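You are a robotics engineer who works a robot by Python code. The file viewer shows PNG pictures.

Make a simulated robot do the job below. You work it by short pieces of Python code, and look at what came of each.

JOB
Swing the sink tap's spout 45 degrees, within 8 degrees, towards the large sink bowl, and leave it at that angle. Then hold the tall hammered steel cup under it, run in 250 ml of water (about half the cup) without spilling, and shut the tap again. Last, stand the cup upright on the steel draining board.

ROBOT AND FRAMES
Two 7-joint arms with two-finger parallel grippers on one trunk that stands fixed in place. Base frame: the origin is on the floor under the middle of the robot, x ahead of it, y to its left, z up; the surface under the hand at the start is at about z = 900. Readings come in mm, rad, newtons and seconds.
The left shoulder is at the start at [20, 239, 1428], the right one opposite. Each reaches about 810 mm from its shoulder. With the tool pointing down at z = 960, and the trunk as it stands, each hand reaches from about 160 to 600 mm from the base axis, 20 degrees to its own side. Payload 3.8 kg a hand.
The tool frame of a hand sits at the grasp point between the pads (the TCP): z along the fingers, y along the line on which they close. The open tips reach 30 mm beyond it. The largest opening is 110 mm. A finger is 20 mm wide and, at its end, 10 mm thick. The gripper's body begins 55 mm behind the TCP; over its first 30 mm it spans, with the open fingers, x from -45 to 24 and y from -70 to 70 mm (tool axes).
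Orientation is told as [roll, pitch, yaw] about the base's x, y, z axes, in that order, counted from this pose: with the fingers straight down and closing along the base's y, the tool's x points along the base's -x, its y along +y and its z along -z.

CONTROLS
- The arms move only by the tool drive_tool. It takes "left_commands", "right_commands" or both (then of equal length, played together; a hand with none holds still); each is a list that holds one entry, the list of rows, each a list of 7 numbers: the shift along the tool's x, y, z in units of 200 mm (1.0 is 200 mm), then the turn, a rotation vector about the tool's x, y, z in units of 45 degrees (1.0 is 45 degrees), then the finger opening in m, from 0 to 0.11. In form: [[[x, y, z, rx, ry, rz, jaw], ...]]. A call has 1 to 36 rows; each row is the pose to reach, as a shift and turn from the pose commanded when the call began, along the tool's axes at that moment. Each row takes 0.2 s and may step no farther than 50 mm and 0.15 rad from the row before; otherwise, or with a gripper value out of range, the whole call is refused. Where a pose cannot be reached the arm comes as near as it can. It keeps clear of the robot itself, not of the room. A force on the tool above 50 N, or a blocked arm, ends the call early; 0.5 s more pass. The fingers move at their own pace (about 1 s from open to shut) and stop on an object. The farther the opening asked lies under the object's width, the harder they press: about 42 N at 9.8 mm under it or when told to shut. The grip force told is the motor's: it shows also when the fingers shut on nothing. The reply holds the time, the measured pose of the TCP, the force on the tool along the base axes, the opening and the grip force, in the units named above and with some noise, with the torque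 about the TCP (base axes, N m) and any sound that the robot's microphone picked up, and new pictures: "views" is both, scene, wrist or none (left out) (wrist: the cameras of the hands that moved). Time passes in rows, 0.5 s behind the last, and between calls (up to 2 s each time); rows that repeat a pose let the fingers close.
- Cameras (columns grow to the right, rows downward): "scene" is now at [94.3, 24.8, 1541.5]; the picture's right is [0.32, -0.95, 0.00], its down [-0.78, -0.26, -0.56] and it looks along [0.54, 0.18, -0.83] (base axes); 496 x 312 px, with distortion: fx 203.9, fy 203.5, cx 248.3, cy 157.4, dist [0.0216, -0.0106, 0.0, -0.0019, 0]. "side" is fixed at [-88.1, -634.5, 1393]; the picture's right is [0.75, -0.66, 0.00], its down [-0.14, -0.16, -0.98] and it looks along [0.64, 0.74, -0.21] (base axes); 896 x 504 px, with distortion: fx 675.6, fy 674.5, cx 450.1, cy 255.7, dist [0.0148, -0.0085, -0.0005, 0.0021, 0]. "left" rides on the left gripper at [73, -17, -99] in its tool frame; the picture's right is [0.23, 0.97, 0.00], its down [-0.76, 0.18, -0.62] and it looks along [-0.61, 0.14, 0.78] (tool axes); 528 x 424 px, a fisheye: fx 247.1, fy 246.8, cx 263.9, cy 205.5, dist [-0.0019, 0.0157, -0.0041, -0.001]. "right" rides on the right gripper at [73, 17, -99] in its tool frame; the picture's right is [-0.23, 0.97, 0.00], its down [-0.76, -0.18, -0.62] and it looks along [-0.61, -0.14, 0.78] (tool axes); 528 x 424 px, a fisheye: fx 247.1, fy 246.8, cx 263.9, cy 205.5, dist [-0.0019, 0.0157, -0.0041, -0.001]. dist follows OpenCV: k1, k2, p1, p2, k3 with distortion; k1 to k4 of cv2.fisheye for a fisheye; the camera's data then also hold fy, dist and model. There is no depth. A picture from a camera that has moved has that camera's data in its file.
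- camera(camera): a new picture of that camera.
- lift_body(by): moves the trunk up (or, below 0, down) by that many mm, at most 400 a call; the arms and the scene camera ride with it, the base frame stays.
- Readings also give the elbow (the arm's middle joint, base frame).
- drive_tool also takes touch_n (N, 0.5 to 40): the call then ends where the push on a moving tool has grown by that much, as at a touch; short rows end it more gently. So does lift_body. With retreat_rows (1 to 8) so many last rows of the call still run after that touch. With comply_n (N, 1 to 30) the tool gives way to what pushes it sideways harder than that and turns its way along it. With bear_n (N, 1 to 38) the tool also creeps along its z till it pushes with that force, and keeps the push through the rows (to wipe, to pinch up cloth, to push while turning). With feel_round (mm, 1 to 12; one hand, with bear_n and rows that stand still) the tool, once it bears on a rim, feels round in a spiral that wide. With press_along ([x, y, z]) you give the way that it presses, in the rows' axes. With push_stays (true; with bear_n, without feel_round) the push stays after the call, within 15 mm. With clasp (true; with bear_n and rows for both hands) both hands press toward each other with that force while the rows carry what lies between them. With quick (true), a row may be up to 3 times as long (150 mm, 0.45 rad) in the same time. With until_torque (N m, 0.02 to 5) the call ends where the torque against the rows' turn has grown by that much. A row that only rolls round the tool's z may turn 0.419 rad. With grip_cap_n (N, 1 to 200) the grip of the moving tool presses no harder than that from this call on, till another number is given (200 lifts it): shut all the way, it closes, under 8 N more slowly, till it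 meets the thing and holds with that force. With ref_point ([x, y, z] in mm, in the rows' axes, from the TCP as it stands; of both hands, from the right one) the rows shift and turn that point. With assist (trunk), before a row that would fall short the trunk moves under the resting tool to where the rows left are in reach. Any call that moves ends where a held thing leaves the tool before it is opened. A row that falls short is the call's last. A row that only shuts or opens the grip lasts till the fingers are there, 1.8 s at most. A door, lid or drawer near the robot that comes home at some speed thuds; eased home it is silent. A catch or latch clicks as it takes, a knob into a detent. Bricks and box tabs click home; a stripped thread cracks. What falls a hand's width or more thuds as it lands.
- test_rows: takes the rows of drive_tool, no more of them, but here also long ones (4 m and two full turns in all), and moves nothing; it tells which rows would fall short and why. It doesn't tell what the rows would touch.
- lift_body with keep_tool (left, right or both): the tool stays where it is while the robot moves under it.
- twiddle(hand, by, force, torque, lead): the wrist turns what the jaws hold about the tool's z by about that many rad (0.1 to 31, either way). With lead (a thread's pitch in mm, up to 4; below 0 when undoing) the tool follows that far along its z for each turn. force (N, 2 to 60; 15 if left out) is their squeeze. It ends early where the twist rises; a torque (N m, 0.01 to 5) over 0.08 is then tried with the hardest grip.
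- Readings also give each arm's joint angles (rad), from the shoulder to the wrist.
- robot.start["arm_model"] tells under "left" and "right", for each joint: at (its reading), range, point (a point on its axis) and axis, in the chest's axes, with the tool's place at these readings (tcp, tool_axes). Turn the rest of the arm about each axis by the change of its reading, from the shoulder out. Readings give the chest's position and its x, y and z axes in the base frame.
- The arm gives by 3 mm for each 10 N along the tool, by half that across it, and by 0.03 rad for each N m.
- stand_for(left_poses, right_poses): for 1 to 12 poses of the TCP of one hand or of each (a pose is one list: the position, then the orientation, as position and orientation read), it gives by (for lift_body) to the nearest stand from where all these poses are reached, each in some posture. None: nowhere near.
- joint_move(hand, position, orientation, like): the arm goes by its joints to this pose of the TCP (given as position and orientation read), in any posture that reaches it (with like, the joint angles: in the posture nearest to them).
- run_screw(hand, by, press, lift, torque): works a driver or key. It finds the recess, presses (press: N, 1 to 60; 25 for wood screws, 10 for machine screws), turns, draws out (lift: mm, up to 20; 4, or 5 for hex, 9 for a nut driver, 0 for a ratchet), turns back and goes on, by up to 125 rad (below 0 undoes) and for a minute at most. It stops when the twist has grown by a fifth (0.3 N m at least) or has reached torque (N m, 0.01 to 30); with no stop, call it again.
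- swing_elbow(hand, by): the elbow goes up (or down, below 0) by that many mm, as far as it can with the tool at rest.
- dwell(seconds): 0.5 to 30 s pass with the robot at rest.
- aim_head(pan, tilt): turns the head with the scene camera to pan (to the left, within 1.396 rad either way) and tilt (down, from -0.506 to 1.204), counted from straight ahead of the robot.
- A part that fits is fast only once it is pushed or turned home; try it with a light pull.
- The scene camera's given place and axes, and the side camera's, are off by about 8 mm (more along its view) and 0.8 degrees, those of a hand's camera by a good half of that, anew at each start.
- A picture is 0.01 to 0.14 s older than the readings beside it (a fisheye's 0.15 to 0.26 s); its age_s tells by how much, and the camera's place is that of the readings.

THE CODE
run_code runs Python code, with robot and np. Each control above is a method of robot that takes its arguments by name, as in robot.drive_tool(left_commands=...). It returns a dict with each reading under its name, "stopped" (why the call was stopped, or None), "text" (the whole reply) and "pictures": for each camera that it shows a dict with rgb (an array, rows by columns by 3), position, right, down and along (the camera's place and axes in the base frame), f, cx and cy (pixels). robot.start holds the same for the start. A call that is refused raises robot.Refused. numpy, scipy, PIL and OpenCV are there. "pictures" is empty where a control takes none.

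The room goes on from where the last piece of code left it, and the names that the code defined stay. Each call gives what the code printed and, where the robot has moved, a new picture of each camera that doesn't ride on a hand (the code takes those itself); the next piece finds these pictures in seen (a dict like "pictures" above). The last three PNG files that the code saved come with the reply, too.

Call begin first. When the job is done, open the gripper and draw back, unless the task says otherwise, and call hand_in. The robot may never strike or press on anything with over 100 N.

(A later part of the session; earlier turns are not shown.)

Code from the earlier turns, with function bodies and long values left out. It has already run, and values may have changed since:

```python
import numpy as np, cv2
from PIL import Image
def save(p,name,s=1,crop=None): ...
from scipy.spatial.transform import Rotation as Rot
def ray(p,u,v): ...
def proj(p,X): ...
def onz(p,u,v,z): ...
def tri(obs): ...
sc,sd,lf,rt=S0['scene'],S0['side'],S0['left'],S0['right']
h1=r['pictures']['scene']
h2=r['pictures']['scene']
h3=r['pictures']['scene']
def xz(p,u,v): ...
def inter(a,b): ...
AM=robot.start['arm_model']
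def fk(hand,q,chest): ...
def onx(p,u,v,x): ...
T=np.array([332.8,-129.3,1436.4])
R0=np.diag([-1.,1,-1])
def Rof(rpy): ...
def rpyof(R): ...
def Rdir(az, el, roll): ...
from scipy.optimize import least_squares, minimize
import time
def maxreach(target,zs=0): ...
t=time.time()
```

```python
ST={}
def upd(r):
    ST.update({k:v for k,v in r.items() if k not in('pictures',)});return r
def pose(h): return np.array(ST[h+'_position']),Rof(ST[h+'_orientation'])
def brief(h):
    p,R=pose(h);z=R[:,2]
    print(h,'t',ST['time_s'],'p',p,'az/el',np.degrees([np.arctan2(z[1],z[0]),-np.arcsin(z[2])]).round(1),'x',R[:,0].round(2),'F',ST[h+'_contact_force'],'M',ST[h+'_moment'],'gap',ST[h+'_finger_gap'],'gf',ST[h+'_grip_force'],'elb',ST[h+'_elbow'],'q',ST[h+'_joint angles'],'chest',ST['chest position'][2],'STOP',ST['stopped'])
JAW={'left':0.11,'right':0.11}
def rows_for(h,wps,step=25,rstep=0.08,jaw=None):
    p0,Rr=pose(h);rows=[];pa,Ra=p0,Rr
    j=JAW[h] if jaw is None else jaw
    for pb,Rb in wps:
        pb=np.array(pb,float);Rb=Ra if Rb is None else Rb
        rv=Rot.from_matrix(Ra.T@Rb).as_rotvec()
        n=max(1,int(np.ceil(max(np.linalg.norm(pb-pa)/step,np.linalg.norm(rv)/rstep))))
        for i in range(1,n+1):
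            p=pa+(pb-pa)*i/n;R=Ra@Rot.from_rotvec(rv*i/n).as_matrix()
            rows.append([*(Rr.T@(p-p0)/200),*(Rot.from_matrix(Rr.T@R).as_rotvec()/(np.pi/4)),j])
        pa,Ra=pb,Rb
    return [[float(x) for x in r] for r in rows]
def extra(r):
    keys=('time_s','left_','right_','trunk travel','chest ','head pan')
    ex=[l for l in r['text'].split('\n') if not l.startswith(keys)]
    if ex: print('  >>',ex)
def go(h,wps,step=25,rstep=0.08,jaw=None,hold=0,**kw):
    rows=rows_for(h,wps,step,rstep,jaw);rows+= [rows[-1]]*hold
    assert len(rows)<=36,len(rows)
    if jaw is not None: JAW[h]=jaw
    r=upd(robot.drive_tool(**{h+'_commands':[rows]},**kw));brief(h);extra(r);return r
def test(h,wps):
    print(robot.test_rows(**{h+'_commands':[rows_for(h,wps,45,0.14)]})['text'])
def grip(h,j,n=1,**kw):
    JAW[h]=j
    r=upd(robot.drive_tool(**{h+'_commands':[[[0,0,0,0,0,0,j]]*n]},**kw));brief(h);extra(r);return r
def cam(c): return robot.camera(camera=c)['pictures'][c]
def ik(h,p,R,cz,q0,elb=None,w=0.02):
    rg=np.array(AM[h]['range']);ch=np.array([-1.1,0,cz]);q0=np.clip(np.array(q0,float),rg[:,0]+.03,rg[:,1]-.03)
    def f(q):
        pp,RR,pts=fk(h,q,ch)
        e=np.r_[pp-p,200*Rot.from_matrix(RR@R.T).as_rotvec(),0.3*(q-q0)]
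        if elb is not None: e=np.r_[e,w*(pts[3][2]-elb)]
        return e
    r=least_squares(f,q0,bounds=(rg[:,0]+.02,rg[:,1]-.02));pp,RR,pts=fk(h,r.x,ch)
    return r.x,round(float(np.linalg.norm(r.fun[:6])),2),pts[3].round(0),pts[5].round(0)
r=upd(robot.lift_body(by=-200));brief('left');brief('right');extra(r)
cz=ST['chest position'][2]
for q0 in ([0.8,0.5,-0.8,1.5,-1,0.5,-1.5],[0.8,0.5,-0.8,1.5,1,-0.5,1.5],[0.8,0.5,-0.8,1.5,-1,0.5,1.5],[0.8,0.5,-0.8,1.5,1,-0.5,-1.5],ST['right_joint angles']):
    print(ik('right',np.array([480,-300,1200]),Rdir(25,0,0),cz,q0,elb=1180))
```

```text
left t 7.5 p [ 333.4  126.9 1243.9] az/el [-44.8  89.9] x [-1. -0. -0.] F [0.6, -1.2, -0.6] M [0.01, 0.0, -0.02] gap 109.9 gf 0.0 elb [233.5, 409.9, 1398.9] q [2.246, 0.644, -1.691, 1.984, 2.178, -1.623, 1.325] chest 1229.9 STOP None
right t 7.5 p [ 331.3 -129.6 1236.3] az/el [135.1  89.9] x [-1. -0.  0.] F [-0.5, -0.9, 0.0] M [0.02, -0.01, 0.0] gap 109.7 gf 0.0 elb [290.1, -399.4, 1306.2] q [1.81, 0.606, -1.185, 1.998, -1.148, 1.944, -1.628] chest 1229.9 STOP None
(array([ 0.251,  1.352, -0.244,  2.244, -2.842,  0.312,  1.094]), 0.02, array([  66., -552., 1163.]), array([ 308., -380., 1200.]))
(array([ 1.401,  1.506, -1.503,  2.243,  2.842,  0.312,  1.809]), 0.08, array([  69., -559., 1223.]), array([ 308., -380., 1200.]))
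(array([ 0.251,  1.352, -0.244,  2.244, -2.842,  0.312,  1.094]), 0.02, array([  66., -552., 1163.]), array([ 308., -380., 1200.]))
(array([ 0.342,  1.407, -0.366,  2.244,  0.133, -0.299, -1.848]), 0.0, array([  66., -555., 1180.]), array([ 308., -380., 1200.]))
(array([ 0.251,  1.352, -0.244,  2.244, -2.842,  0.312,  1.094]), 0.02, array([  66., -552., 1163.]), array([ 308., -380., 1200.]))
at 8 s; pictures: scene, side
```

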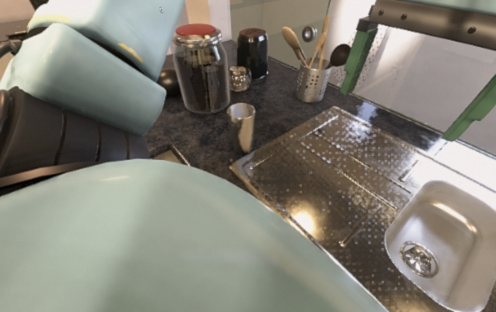

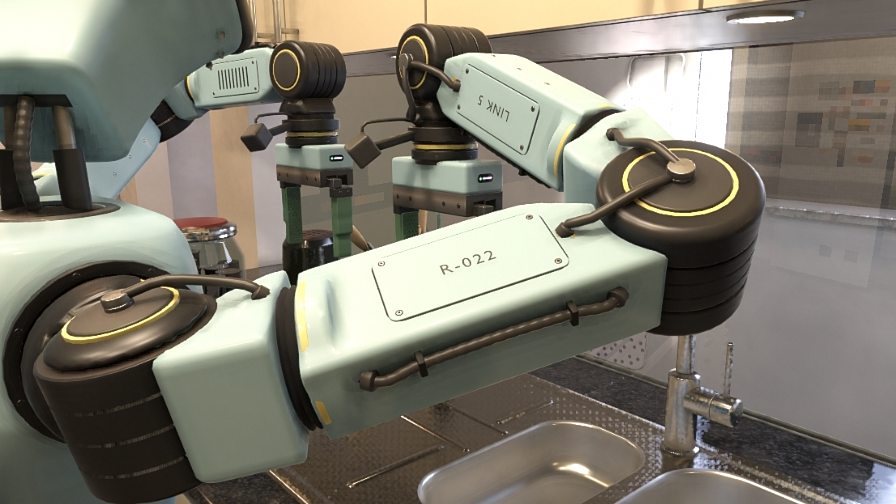

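```python
def jpath(h,q1,n=8):
    q0=np.array(ST[h+'_joint angles']);ch=np.array(ST['chest position'])
    for t in np.linspace(0,1,n+1):
        p,R,pts=fk(h,q0+(q1-q0)*t,ch);print(round(t,2),'tip',(p+30*R[:,2]).round(0),'cam',(p+R@[90,0,-120]).round(0),'wr',pts[5].round(0),'elb',pts[3].round(0))
pR=np.array([470,-310,1230.]);RR=Rdir(25,0,0)
s=ik('right',pR,RR,cz,[1.2,1.2,-1.2,2.2,0,0,-1.8],elb=1200);print(s);jpath('right',s[0])
```

```text
(array([ 0.783,  1.555, -0.776,  2.265,  0.041, -0.27 , -1.618]), 0.01, array([  52., -561., 1226.]), array([ 298., -390., 1230.]))
0.0 tip [ 333. -129. 1207.] cam [ 243. -129. 1357.] wr [ 333. -129. 1427.] elb [ 290. -400. 1307.]
0.12 tip [ 310.  -98. 1195.] cam [ 250. -147. 1353.] wr [ 351. -172. 1398.] elb [ 276. -432. 1271.]
0.25 tip [ 298.  -75. 1209.] cam [ 259. -166. 1353.] wr [ 362. -214. 1367.] elb [ 254. -462. 1240.]
0.38 tip [ 307.  -65. 1238.] cam [ 273. -189. 1356.] wr [ 365. -253. 1336.] elb [ 225. -488. 1215.]
0.5 tip [ 336.  -74. 1268.] cam [ 291. -216. 1359.] wr [ 360. -289. 1306.] elb [ 192. -511. 1199.]
0.62 tip [ 381. -104. 1287.] cam [ 311. -248. 1358.] wr [ 350. -321. 1280.] elb [ 155. -530. 1192.]
0.75 tip [ 431. -154. 1288.] cam [ 333. -283. 1351.] wr [ 335. -349. 1258.] elb [ 118. -545. 1194.]
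0.88 tip [ 474. -220. 1268.] cam [ 351. -322. 1338.] wr [ 317. -372. 1241.] elb [  84. -555. 1206.]
1.0 tip [ 498. -297. 1230.] cam [ 362. -360. 1320.] wr [ 299. -390. 1230.] elb [  53. -561. 1226.]
at 8 s; pictures: none, as the robot has not moved
```

```python
go('left',[([360,330,1250],None)],step=30)
def jm(h,p,R,like):
    r=upd(robot.joint_move(hand=h,position=[float(x) for x in p],orientation=[float(x) for x in rpyof(R)],like=[float(x) for x in like]));brief(h);extra(r);return r
jm('right',pR,RR,s[0])
V=[cam('right')];save(V[0],'a.png',2)
C=[cam('left')];save(C[0],'b.png',2)
```

```text
left t 9.4 p [ 360.5  331.4 1247.8] az/el [-99.3  89.7] x [-1. -0.  0.] F [0.1, -0.4, 0.2] M [0.01, 0.02, 0.02] gap 109.9 gf 0.0 elb [153.5, 516.5, 1331.0] q [2.234, 1.124, -1.712, 1.895, 2.004, -1.904, 0.827] chest 1228.8 STOP None
  >> ["left joints allow a turn about the tool's z of: [3.84, -2.269]"]
code9:5: UserWarning: Gimbal lock detected. Setting third angle to zero since it is not possible to uniquely determine all angles.
  jm('right',pR,RR,s[0])
right t 12.8 p [ 470.7 -310.5 1229.6] az/el [25.  -0.1] x [-0. -0.  1.] F [0.3, -0.4, -0.3] M [0.0, 0.02, 0.02] gap 109.7 gf 0.1 elb [51.9, -561.5, 1225.9] q [0.93, 1.562, -0.918, 2.269, 0.044, -0.269, -1.611] chest 1228.1 STOP None
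at 13 s; pictures: scene, side, a.png, b.png
```

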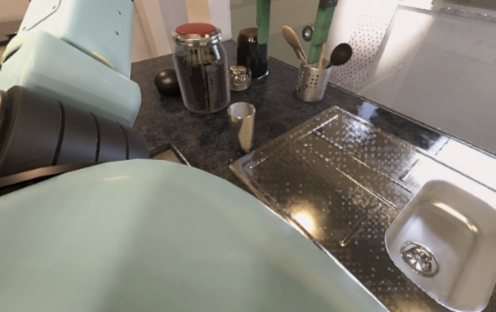

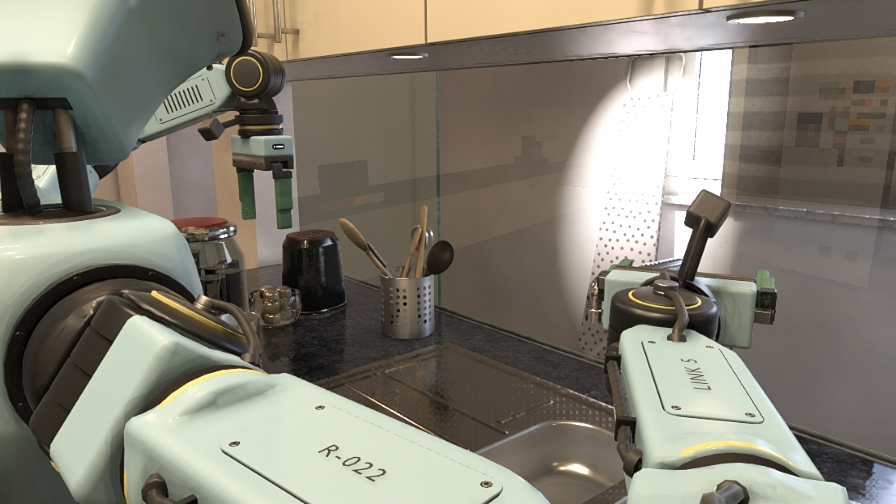

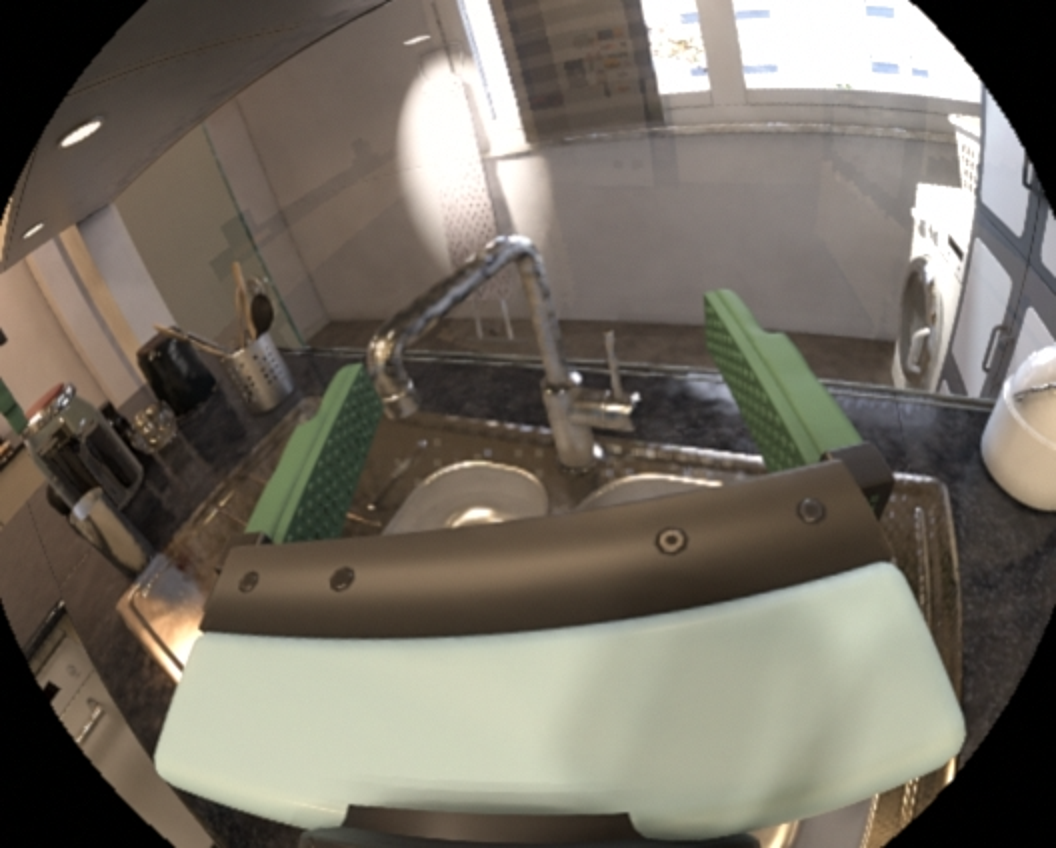

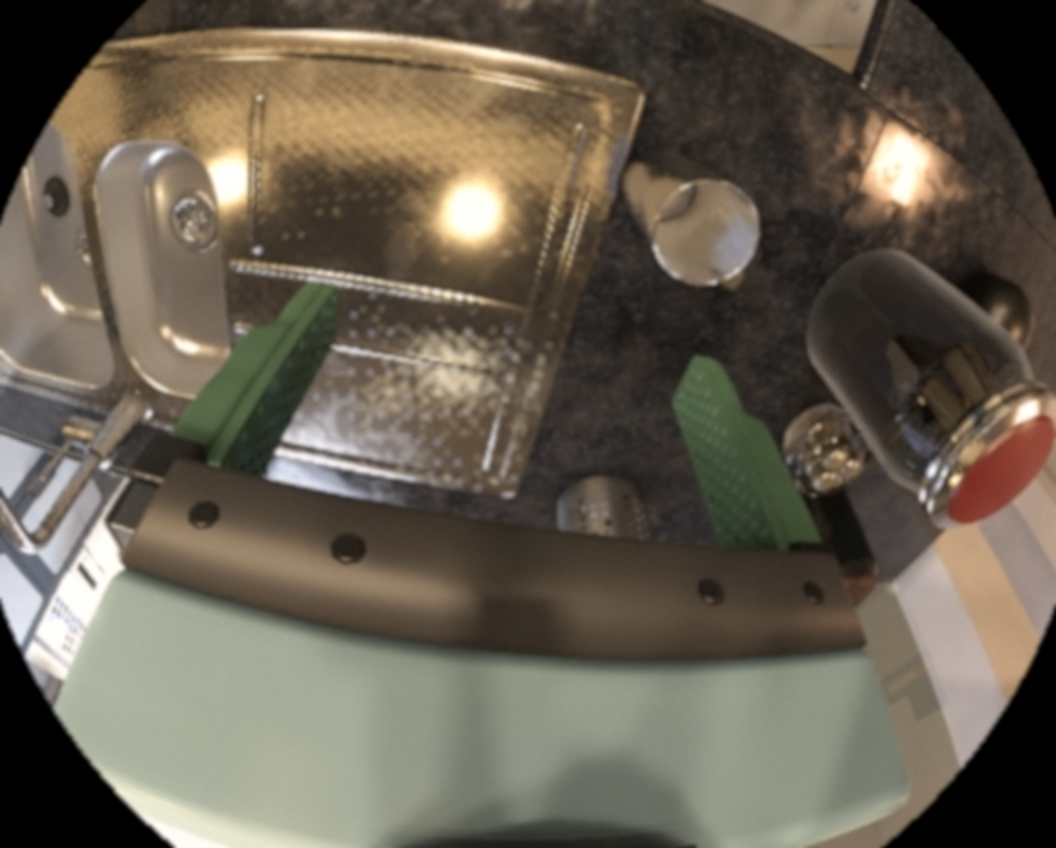

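```python
import warnings;warnings.filterwarnings('ignore')
go('right',[([500,-150,1250],Rdir(15,5,0))],hold=1)
V.append(cam('right'));save(V[1],'a.png',2)
go('right',[([520,-300,1230],Rdir(30,0,0)),([620,-340,1130],Rdir(40,0,0))],hold=1)
V.append(cam('right'));save(V[2],'b.png',2)
go('right',[([690,-300,1060],Rdir(40,5,0))],hold=1)
V.append(cam('right'));save(V[3],'c.png',2)
```

```text
right t 14.9 p [ 497.9 -149.9 1249.1] az/el [15.   5.1] x [0.09 0.02 1.  ] F [-0.4, -0.8, 0.5] M [0.0, -0.03, 0.01] gap 109.7 gf 0.1 elb [238.7, -467.7, 1161.0] q [1.211, 0.864, -1.012, 2.327, 0.269, -1.204, -1.997] chest 1228.1 STOP None
  >> ["right joints allow a turn about the tool's z of: [3.665, -2.094]"]
right t 18.1 p [ 621.5 -339.7 1131.5] az/el [40.1  0.3] x [0. 0. 1.] F [-0.1, 0.3, 0.4] M [-0.01, -0.03, 0.01] gap 109.7 gf 0.1 elb [191.8, -514.0, 1202.7] q [1.475, 1.101, -1.735, 1.379, 0.511, 0.483, -2.133] chest 1228.1 STOP None
  >> ["right joints allow a turn about the tool's z of: [5.411, -1.92]"]
right t 19.6 p [ 689.4 -300.1 1061.6] az/el [40.1  4.7] x [0.06 0.06 1.  ] F [0.4, -0.2, -0.2] M [0.03, -0.02, -0.02] gap 109.7 gf 0.1 elb [263.2, -444.5, 1177.9] q [1.381, 0.778, -1.775, 0.963, 0.513, 0.571, -2.119] chest 1230.1 STOP None
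  >> ["right joints allow a turn about the tool's z of: [5.411, -1.571]"]
at 20 s; pictures: scene, side, a.png, b.png, c.png
```

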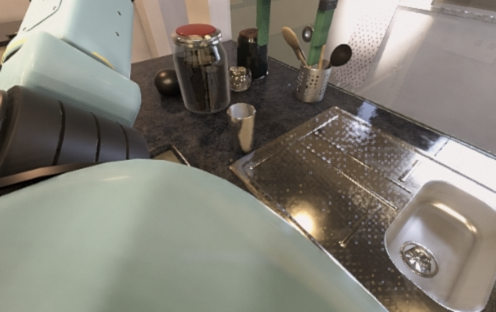

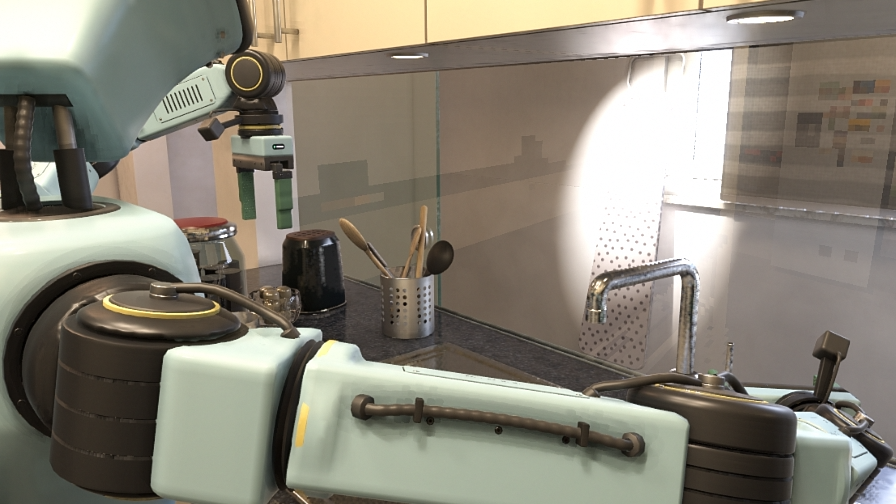

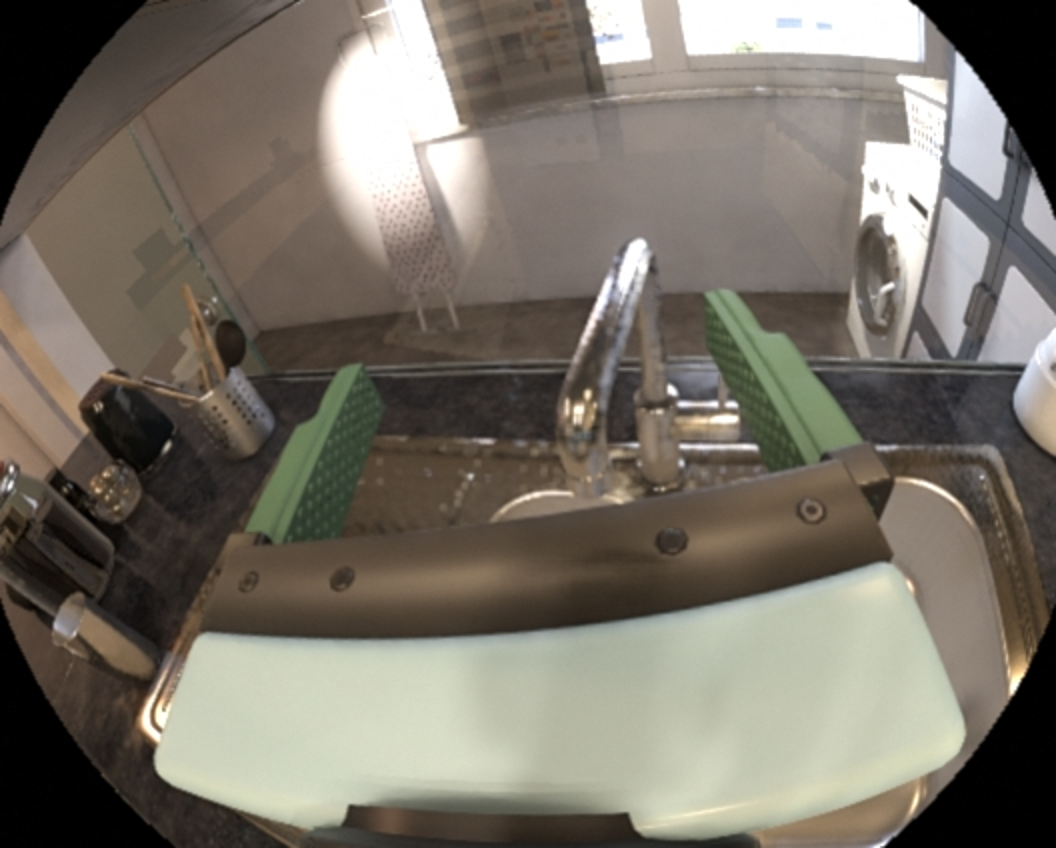

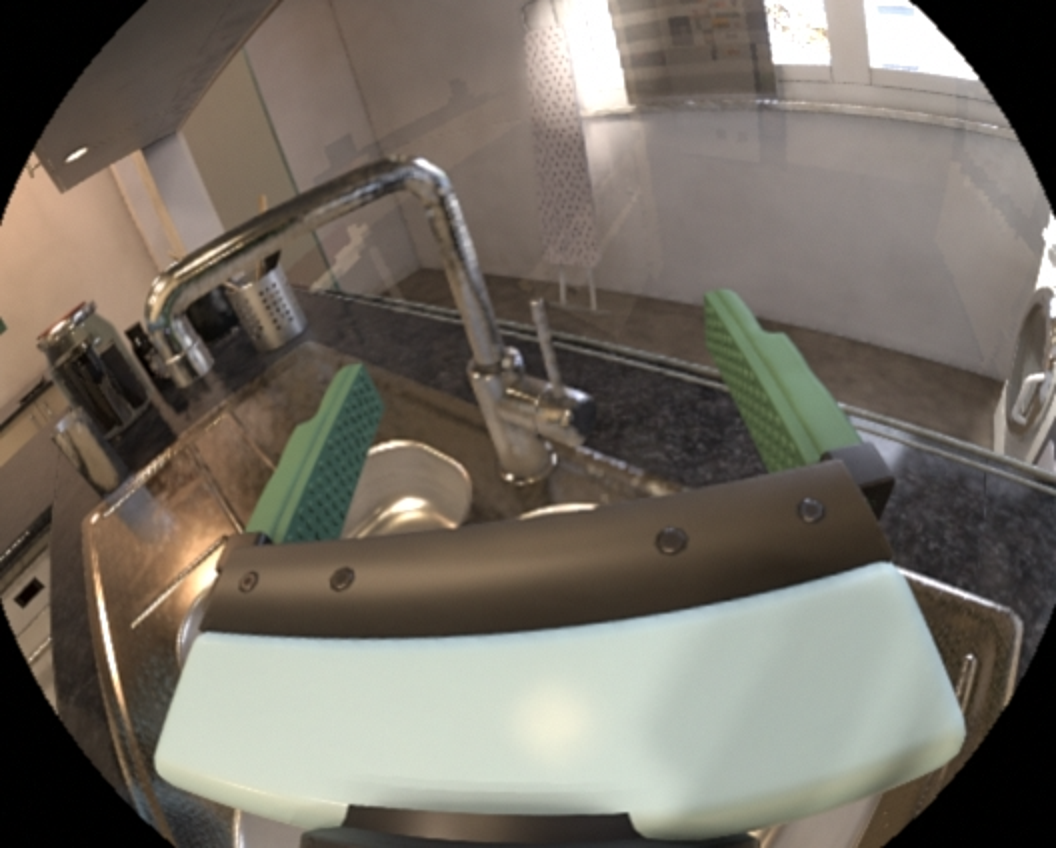

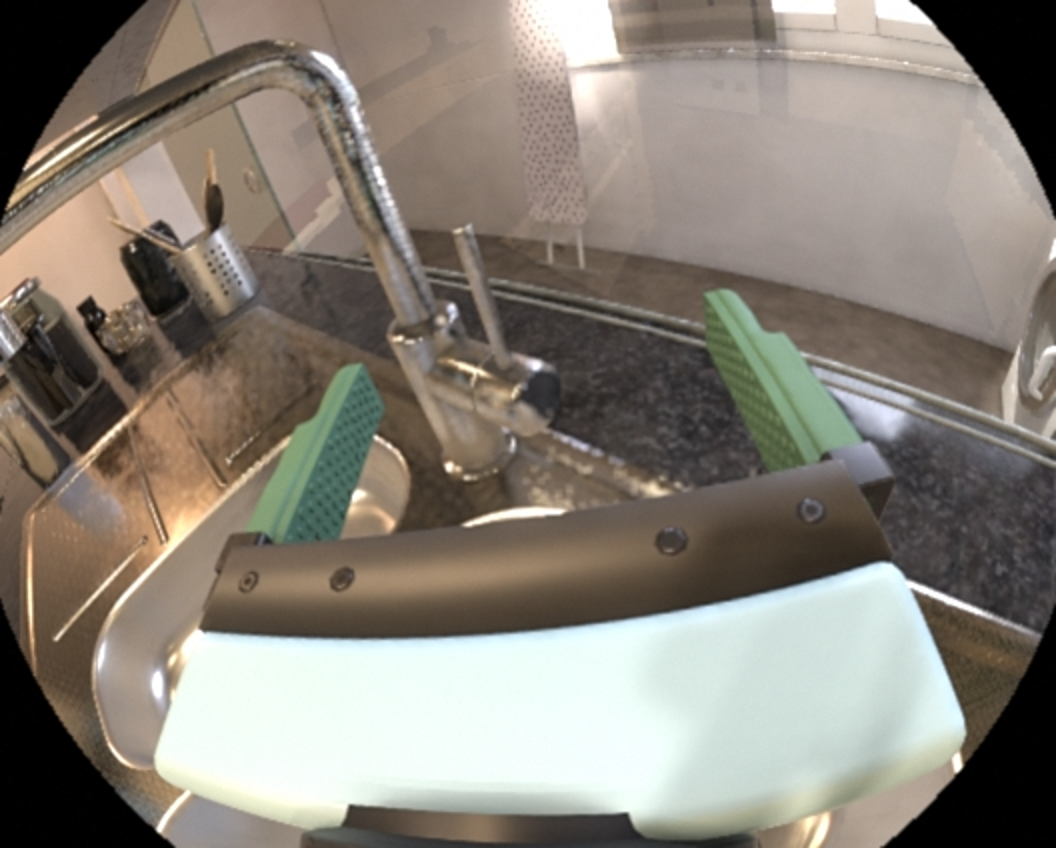

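```python
def T2(*obs): return tri([(p,(u+.5)/2-.5,(v+.5)/2-.5) for p,u,v in obs])
print('lever top',T2((V[0],609,333),(V[2],537,301),(V[3],462,229)))
print('lever foot',T2((V[0],619,397),(V[1],722,404),(V[2],556,388),(V[3],505,364)))
print('outlet',T2((V[0],402,407),(V[2],192,372)))
print('riser foot',T2((V[0],561,382),(V[1],656,395),(V[2],492,362),(V[3],421,319)))
print('base',T2((V[0],579,456),(V[1],660,474),(V[2],528,465),(V[3],479,455)))
print('hub end',T2((V[2],583,412),(V[3],543,396),(V[0],634,414)))
def circ(c,r,ax=2,n=24):
    t=np.linspace(0,2*np.pi,n+1);P=np.tile(np.array(c,float),(n+1,1));i,j=[k for k in range(3) if k!=ax]
    P[:,i]+=r*np.cos(t);P[:,j]+=r*np.sin(t);return P
def overlay(p,polys,name,s=3,crop=None):
    im=cv2.resize(p['rgb'],None,fx=s,fy=s,interpolation=cv2.INTER_CUBIC).copy()
    for P in polys:
        uv=np.array([(proj(p,X)+.5)*s-.5 for X in P]);cv2.polylines(im,[np.round(uv).astype(np.int32)],False,(255,0,0),1)
    im=Image.fromarray(im)
    if crop: im=im.crop([int(c*s) for c in crop])
    if name: im.save(name)
    return im
def line(a,b,n=10): return np.linspace(a,b,n)
```

```text
lever top (array([ 745.6, -224.8, 1075.7]), [0.1, 1.0, 1.0])
lever foot (array([ 750.1, -219.4, 1001.7]), [4.9, 2.4, 3.1, 1.6])
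outlet (array([ 568.9, -139.5, 1124.7]), [0.4, 0.4])
riser foot (array([ 752. , -157.1, 1011.1]), [4.0, 2.7, 0.6, 1.8])
base (array([ 752.5, -157. ,  896.3]), [4.2, 3.3, 1.1, 2.2])
hub end (array([ 752.7, -235.2,  981.8]), [4.2, 1.2, 5.1])
at 20 s; pictures: none, as the robot has not moved
```

```python
pT,RT=pose('right');p=V[3]
def tl(P): return np.array([pT+RT@np.array(x,float) for x in P])
polys=[]
for sg in(1,-1):
    polys+=[tl([[10,55*sg,30],[-10,55*sg,30],[-10,65*sg,30],[10,65*sg,30],[10,55*sg,30]]),tl(line([10,55*sg,30],[10,55*sg,-55])),tl(line([-10,55*sg,30],[-10,55*sg,-55]))]
polys+=[tl(line([24,-70,-55],[24,70,-55])),tl(line([24,-60,-85],[24,60,-85]))]
overlay(p,polys,'a.png',2)
def toolpt(u,v,x):
    o,d=ray(p,u/2,v/2);o=RT.T@(o-pT);d=RT.T@d;return o+d*(x-o[0])/d[0]
for uv in [(205,632),(890,562),(157,770),(965,735),(235,548),(842,462)]: print(uv,toolpt(*uv,24),toolpt(*uv,18))
sift=cv2.SIFT_create(contrastThreshold=0.02)
def feats(p,mask):
    g=cv2.cvtColor(cv2.resize(p['rgb'],None,fx=2,fy=2,interpolation=cv2.INTER_CUBIC),cv2.COLOR_RGB2GRAY)
    k,d=sift.detectAndCompute(g,mask);return (np.array([x.pt for x in k])+.5)/2-.5,d
mR=np.full((848,1056),255,np.uint8)
cv2.fillPoly(mR,[np.array([(140,848),(140,740),(215,530),(330,355),(395,355),(390,450),(365,520),(750,455),(690,350),(695,275),(750,280),(905,450),(985,720),(985,848)])],0)
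views=V+[rt];F=[feats(p,mR) for p in views];M=[]
bf=cv2.BFMatcher()
for i in range(5):
  for j in range(i):
    n=0
    for a,b in bf.knnMatch(F[i][1],F[j][1],k=2):
        if a.distance<0.7*b.distance:
            M.append((i,F[i][0][a.queryIdx],j,F[j][0][a.trainIdx]));n+=1
    print(i,j,n)
def corr(p,x):
    A=np.c_[p['right'],p['down'],p['along']];q=dict(p);B=A@Rot.from_rotvec(x[:3]).as_matrix()
    q['right'],q['down'],q['along']=B.T;q['position']=p['position']+A@x[3:6];return q
def res(x):
    vs=[corr(p,x) for p in views];e=[]
    for i,a,j,b in M:
        o1,d1=ray(vs[i],*a);o2,d2=ray(vs[j],*b);t=(o2-o1)/np.linalg.norm(o2-o1)
        n1=np.cross(t,d1);n2=np.cross(t,d2)
        e.append(247*(n1@d2)/np.sqrt(n1@n1+n2@n2))
    return np.r_[e,x[:3]/0.008*.4,x[3:]/4*.4]
r=least_squares(res,np.zeros(6),loss='cauchy',f_scale=0.5,x_scale=[.01]*3+[4]*3);xR=r.x
print(np.degrees(xR[:3]),xR[3:],np.median(abs(res(0*xR)[:-6])),np.median(abs(res(xR)[:-6])))
print(np.sqrt(np.diag(np.linalg.inv(r.jac.T@r.jac)))*0.4)
```

```text
(205, 632) [ 24.    -42.275 -73.884] [ 18.    -49.686 -70.852]
(890, 562) [ 24.     46.028 -74.77 ] [ 18.     49.793 -71.85 ]
(157, 770) [ 24.    -42.794 -95.689] [ 18.    -50.271 -95.417]
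(965, 735) [ 24.     46.265 -95.874] [ 18.     50.06  -95.626]
(235, 548) [ 24.    -43.272 -58.157] [ 18.    -50.809 -53.135]
(842, 462) [ 24.     46.89  -58.929] [ 18.     50.764 -54.004]
1 0 101
2 0 50
2 1 51
3 0 27
3 1 42
3 2 137
4 0 13
4 1 8
4 2 11
4 3 8
[-0.294 -2.074 -1.51 ] [ 0.196 -2.871 -0.158] 1.1165917040841165 0.700513913760896
[0.002 0.002 0.003 0.992 0.494 3.095]
at 20 s; pictures: a.png
```

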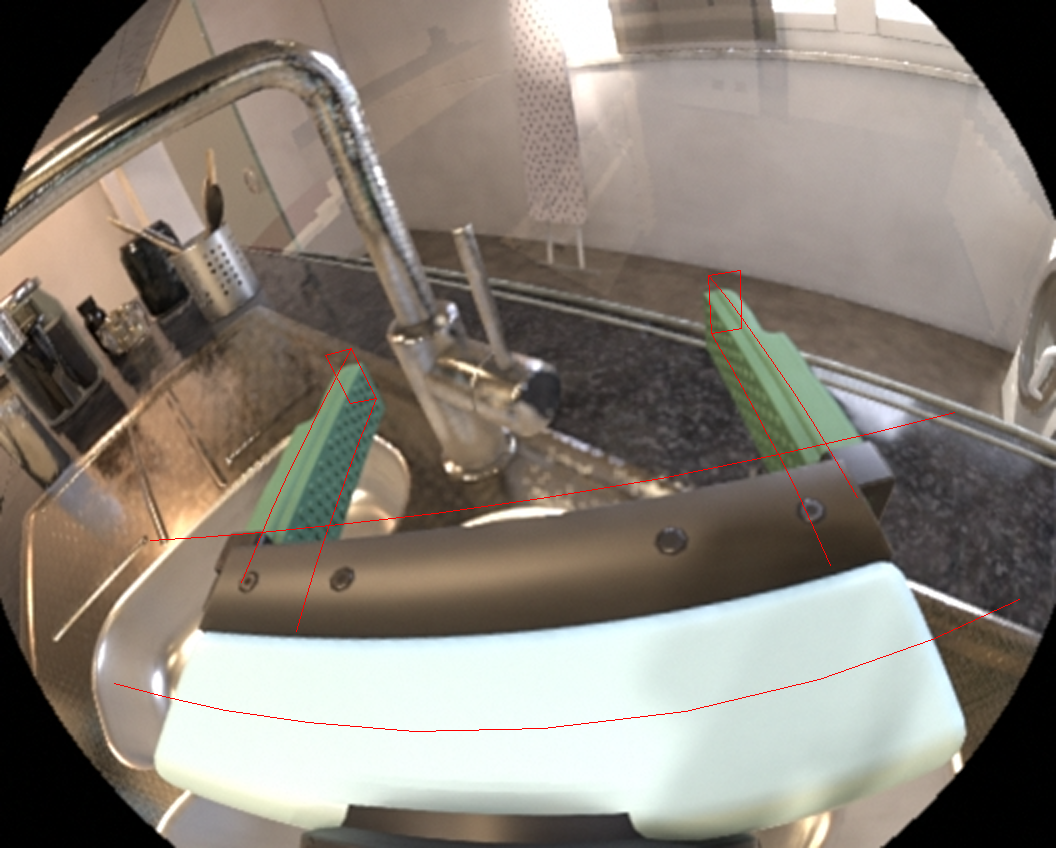

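```python
go('right',[([620,-340,1100],Rdir(38,0,0)),([500,-290,1138],Rdir(20,0,0)),([490,-140,1138],Rdir(0,0,0))],hold=1)
robot.dwell(seconds=0.5)
V.append(cam('right'));save(V[4],'a.png',2)
go('right',[([530,-140,1138],Rdir(0,0,0))],hold=2,step=15,jaw=0.07)
robot.dwell(seconds=0.5)
V.append(cam('right'));save(V[5],'b.png',2)
r=upd(robot.aim_head(pan=-0.3,tilt=0.45));H0=r['pictures']['scene'];save(H0,'c.png',3)
```

```text
right t 23.8 p [ 492.  -152.6 1137. ] az/el [1.  0.2] x [ 0. -0.  1.] F [-0.2, -0.7, -0.4] M [0.0, 0.0, -0.01] gap 109.7 gf 0.1 elb [136.4, -292.5, 929.1] q [0.293, 0.209, -0.443, 2.299, -0.398, -1.068, -2.613] chest 1227.1 STOP stopped in row 18 (right hand): the arm was blocked (forearm on something outside); the commanded pose is now the measured one
  >> ["right joints allow a turn about the tool's z of: [1.396, -2.269]", 'the right forearm leant on something, up to 17 N', 'stops so far: 1', 'stopped in row 18 (right hand): the arm was blocked (forearm on something outside); the commanded pose is now the measured one']
right t 26.1 p [ 495.5 -147.7 1134.8] az/el [0.8 0.4] x [0.01 0.   1.  ] F [-0.9, 0.7, 0.4] M [0.04, 0.08, -0.05] gap 69.8 gf 0.1 elb [138.1, -293.4, 932.9] q [0.3, 0.211, -0.449, 2.285, -0.4, -1.068, -2.606] chest 1226.6 STOP stopped in row 3 (right hand): the arm was blocked (forearm on something outside); the commanded pose is now the measured one
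  >> ["right joints allow a turn about the tool's z of: [1.396, -2.269]", 'the right forearm leant on something, up to 57 N', 'hardest press of base, trunk or arm so far: 57 N', 'stops so far: 2', 'stopped in row 3 (right hand): the arm was blocked (forearm on something outside); the commanded pose is now the measured one']
at 28 s; hardest press of base, trunk or arm so far: 57 N; pictures: scene, side, a.png, b.png, c.png
```

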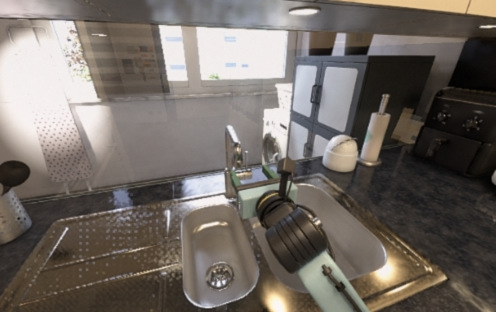

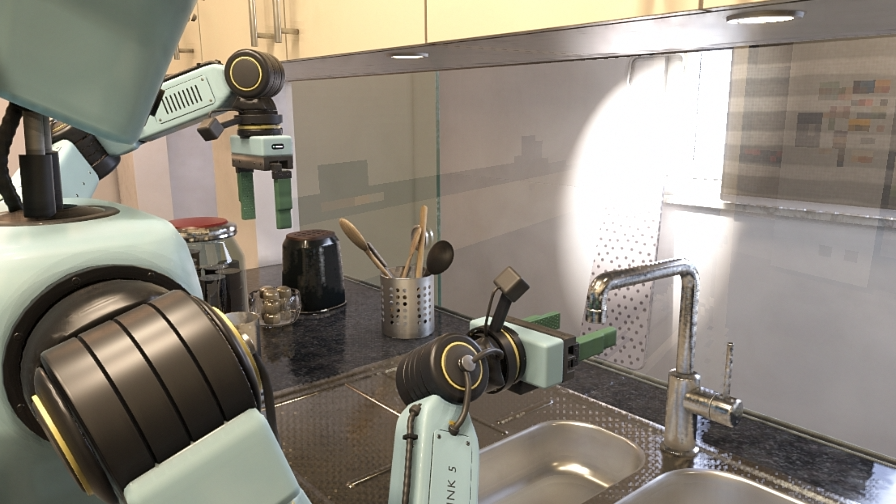

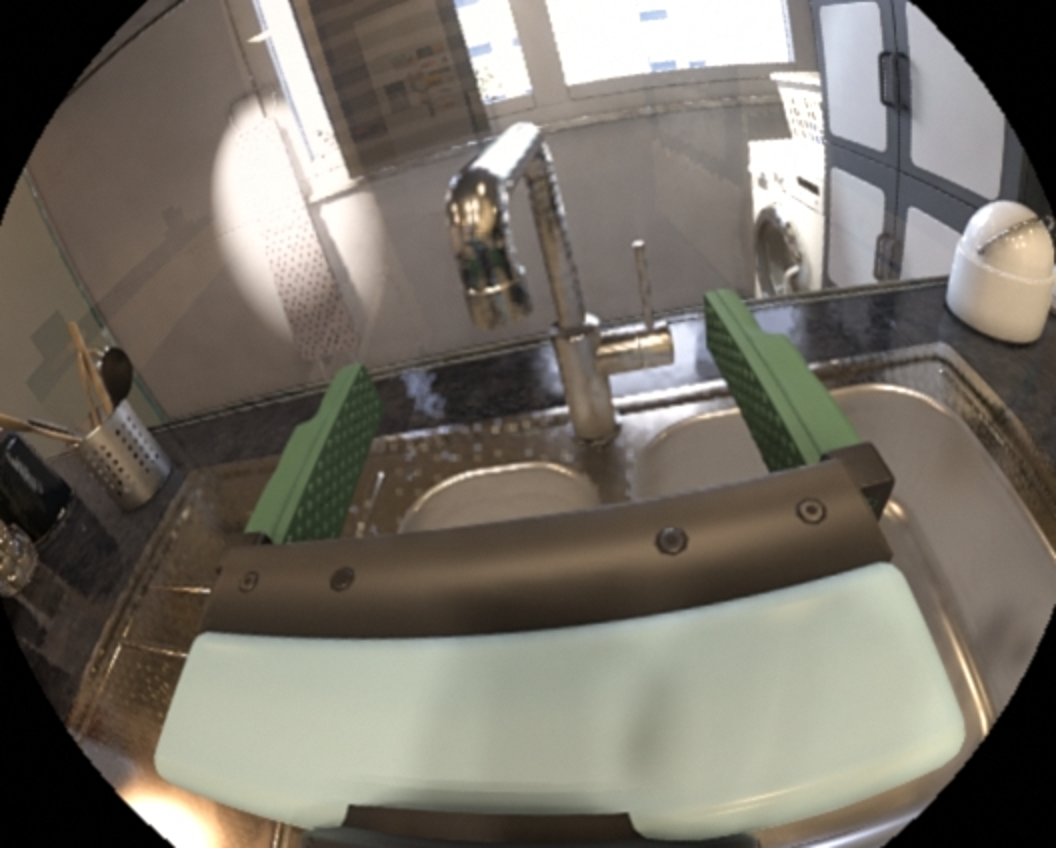

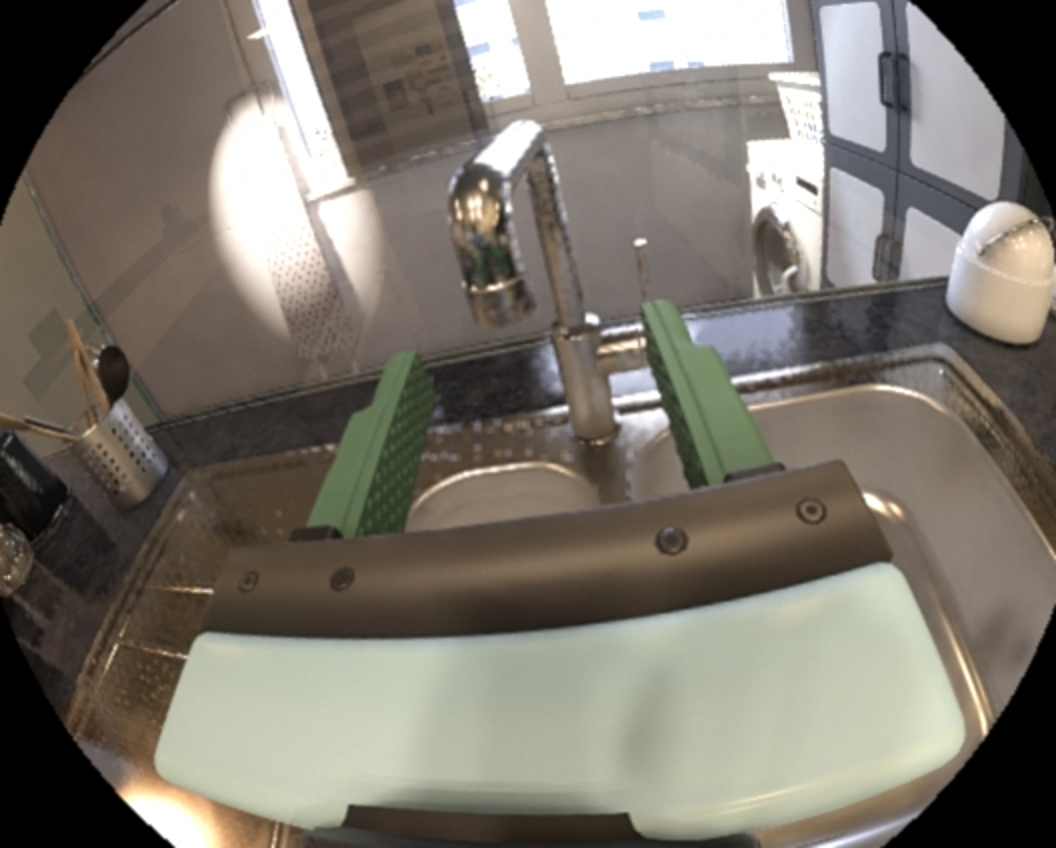

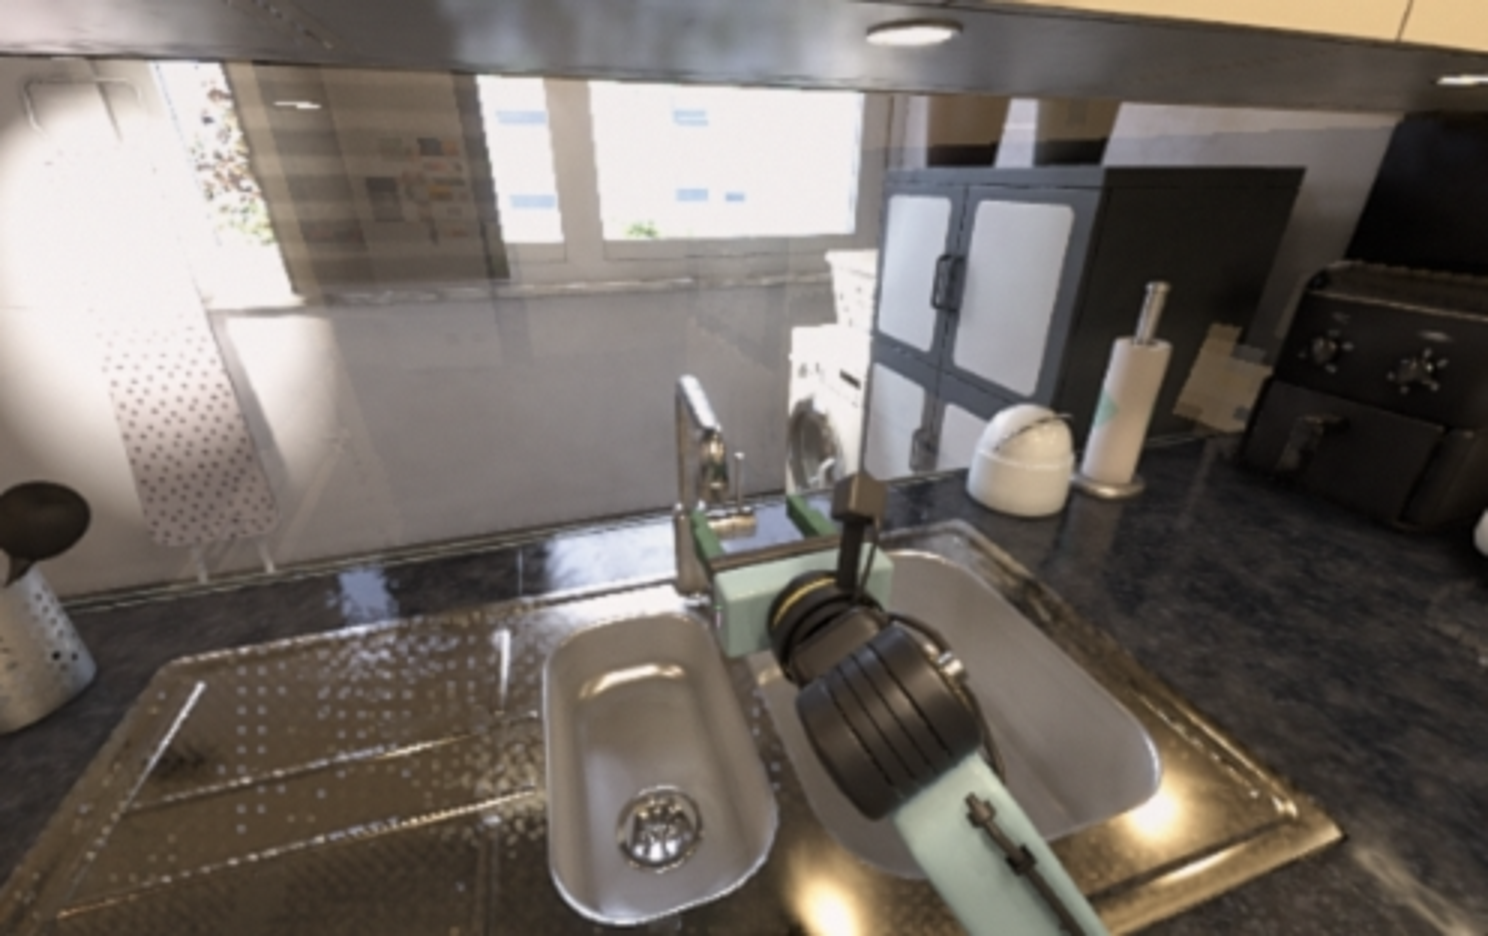

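```python
r=upd(robot.swing_elbow(hand='right',by=250));brief('right');extra(r)
_go=go
def go(h,wps,ok=False,**kw):
    r=_go(h,wps,**kw)
    if r['stopped'] and not ok: raise RuntimeError('stopped: '+str(r['stopped']))
    return r
print(robot.test_rows(right_commands=[rows_for('right',[([530,-140,1138],Rdir(0,0,0))])]))
```

```text
right t 30.8 p [ 494.6 -152.6 1134.3] az/el [0.8 0.3] x [0. 0. 1.] F [0.1, -0.9, -0.4] M [-0.01, 0.03, -0.03] gap 69.8 gf 0.0 elb [258.6, -447.5, 1178.3] q [1.391, 0.792, -1.717, 2.29, -0.279, -1.508, -1.456] chest 1227.9 STOP None
  >> ['the right forearm leant on something, up to 16 N', 'hardest press of base, trunk or arm so far: 57 N', 'stops so far: 2']
{'stopped': None, 'text': 'every row is in reach', 'every row is in reach': '', 'pictures': {}}
at 31 s; hardest press of base, trunk or arm so far: 57 N; pictures: scene, side
```

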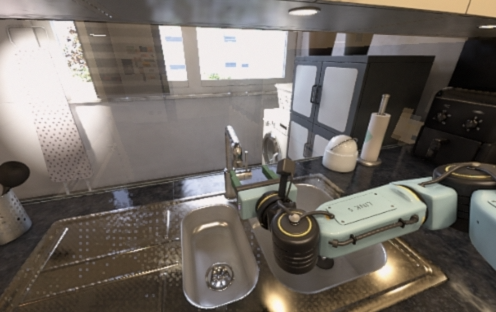

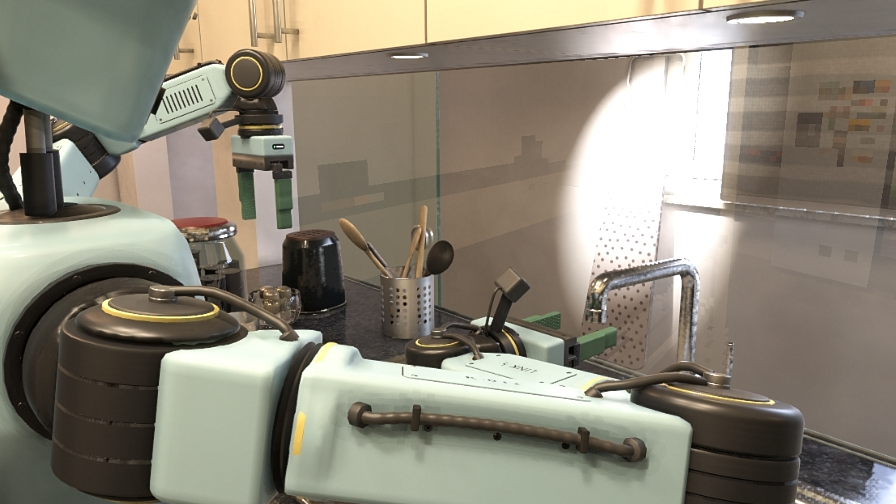

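```python
def mv(h,p,R=None,seg=70,rseg=0.3,emin=1080,step=20,rstep=0.07,quiet=True,**kw):
    p0,Ra=pose(h);p=np.array(p,float);R=Ra if R is None else R
    rv=Rot.from_matrix(Ra.T@R).as_rotvec()
    n=max(1,int(np.ceil(max(np.linalg.norm(p-p0)/seg,np.linalg.norm(rv)/rseg))))
    for i in range(1,n+1):
        if ST[h+'_elbow'][2]<emin:
            r=upd(robot.swing_elbow(hand=h,by=float(emin+50-ST[h+'_elbow'][2])));print('  elbow up',ST[h+'_elbow']);extra2(r)
            if r['stopped']: raise RuntimeError(r['stopped'])
        rows=rows_for(h,[(p0+(p-p0)*i/n,Ra@Rot.from_rotvec(rv*i/n).as_matrix())],step,rstep)
        r=upd(robot.drive_tool(**{h+'_commands':[rows]},**kw));extra2(r)
        if i<n: print('  ',ST[h+'_position'],'elb',ST[h+'_elbow'],'F',ST[h+'_contact_force'])
        if r['stopped']: brief(h);raise RuntimeError(r['stopped'])
    brief(h);return r
def extra2(r):
    keys=('time_s','left_','right_','trunk travel','chest ','head pan','left joints allow','right joints allow','hardest press','stops so far')
    ex=[l for l in r['text'].split('\n') if not l.startswith(keys)]
    if ex: print('  >>',ex)
extra=extra2
mv('right',[528,-140,1138],Rdir(0,0,0));upd(robot.dwell(seconds=0.5))
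V.append(cam('right'));save(V[6],'a.png',2)
print('outlet',T2((V[0],402,407),(V[2],192,372),(V[4],501,312),(V[5],503,309)))
print('lever top',T2((V[0],609,333),(V[2],537,301),(V[3],462,229),(V[4],639,243)))
print('riser foot',T2((V[0],561,382),(V[1],656,395),(V[2],492,362),(V[3],421,319),(V[4],574,324)))
```

```text
right t 31.6 p [ 527.7 -140.5 1139.7] az/el [-0.   0.2] x [ 0. -0.  1.] F [0.3, -1.0, 0.1] M [0.05, 0.04, -0.05] gap 69.8 gf 0.0 elb [275.9, -428.8, 1179.8] q [1.398, 0.723, -1.682, 2.162, -0.243, -1.461, -1.454] chest 1227.8 STOP None
outlet (array([ 569.6, -137.1, 1123.9]), [1.2, 0.6, 0.8, 0.5])
lever top (array([ 750.3, -220.3, 1072.6]), [2.3, 0.9, 1.8, 1.4])
riser foot (array([ 752.1, -157. , 1010.9]), [4.0, 2.6, 0.5, 1.9, 0.3])
at 32 s; hardest press of base, trunk or arm so far: 57 N; pictures: scene, side, a.png
```

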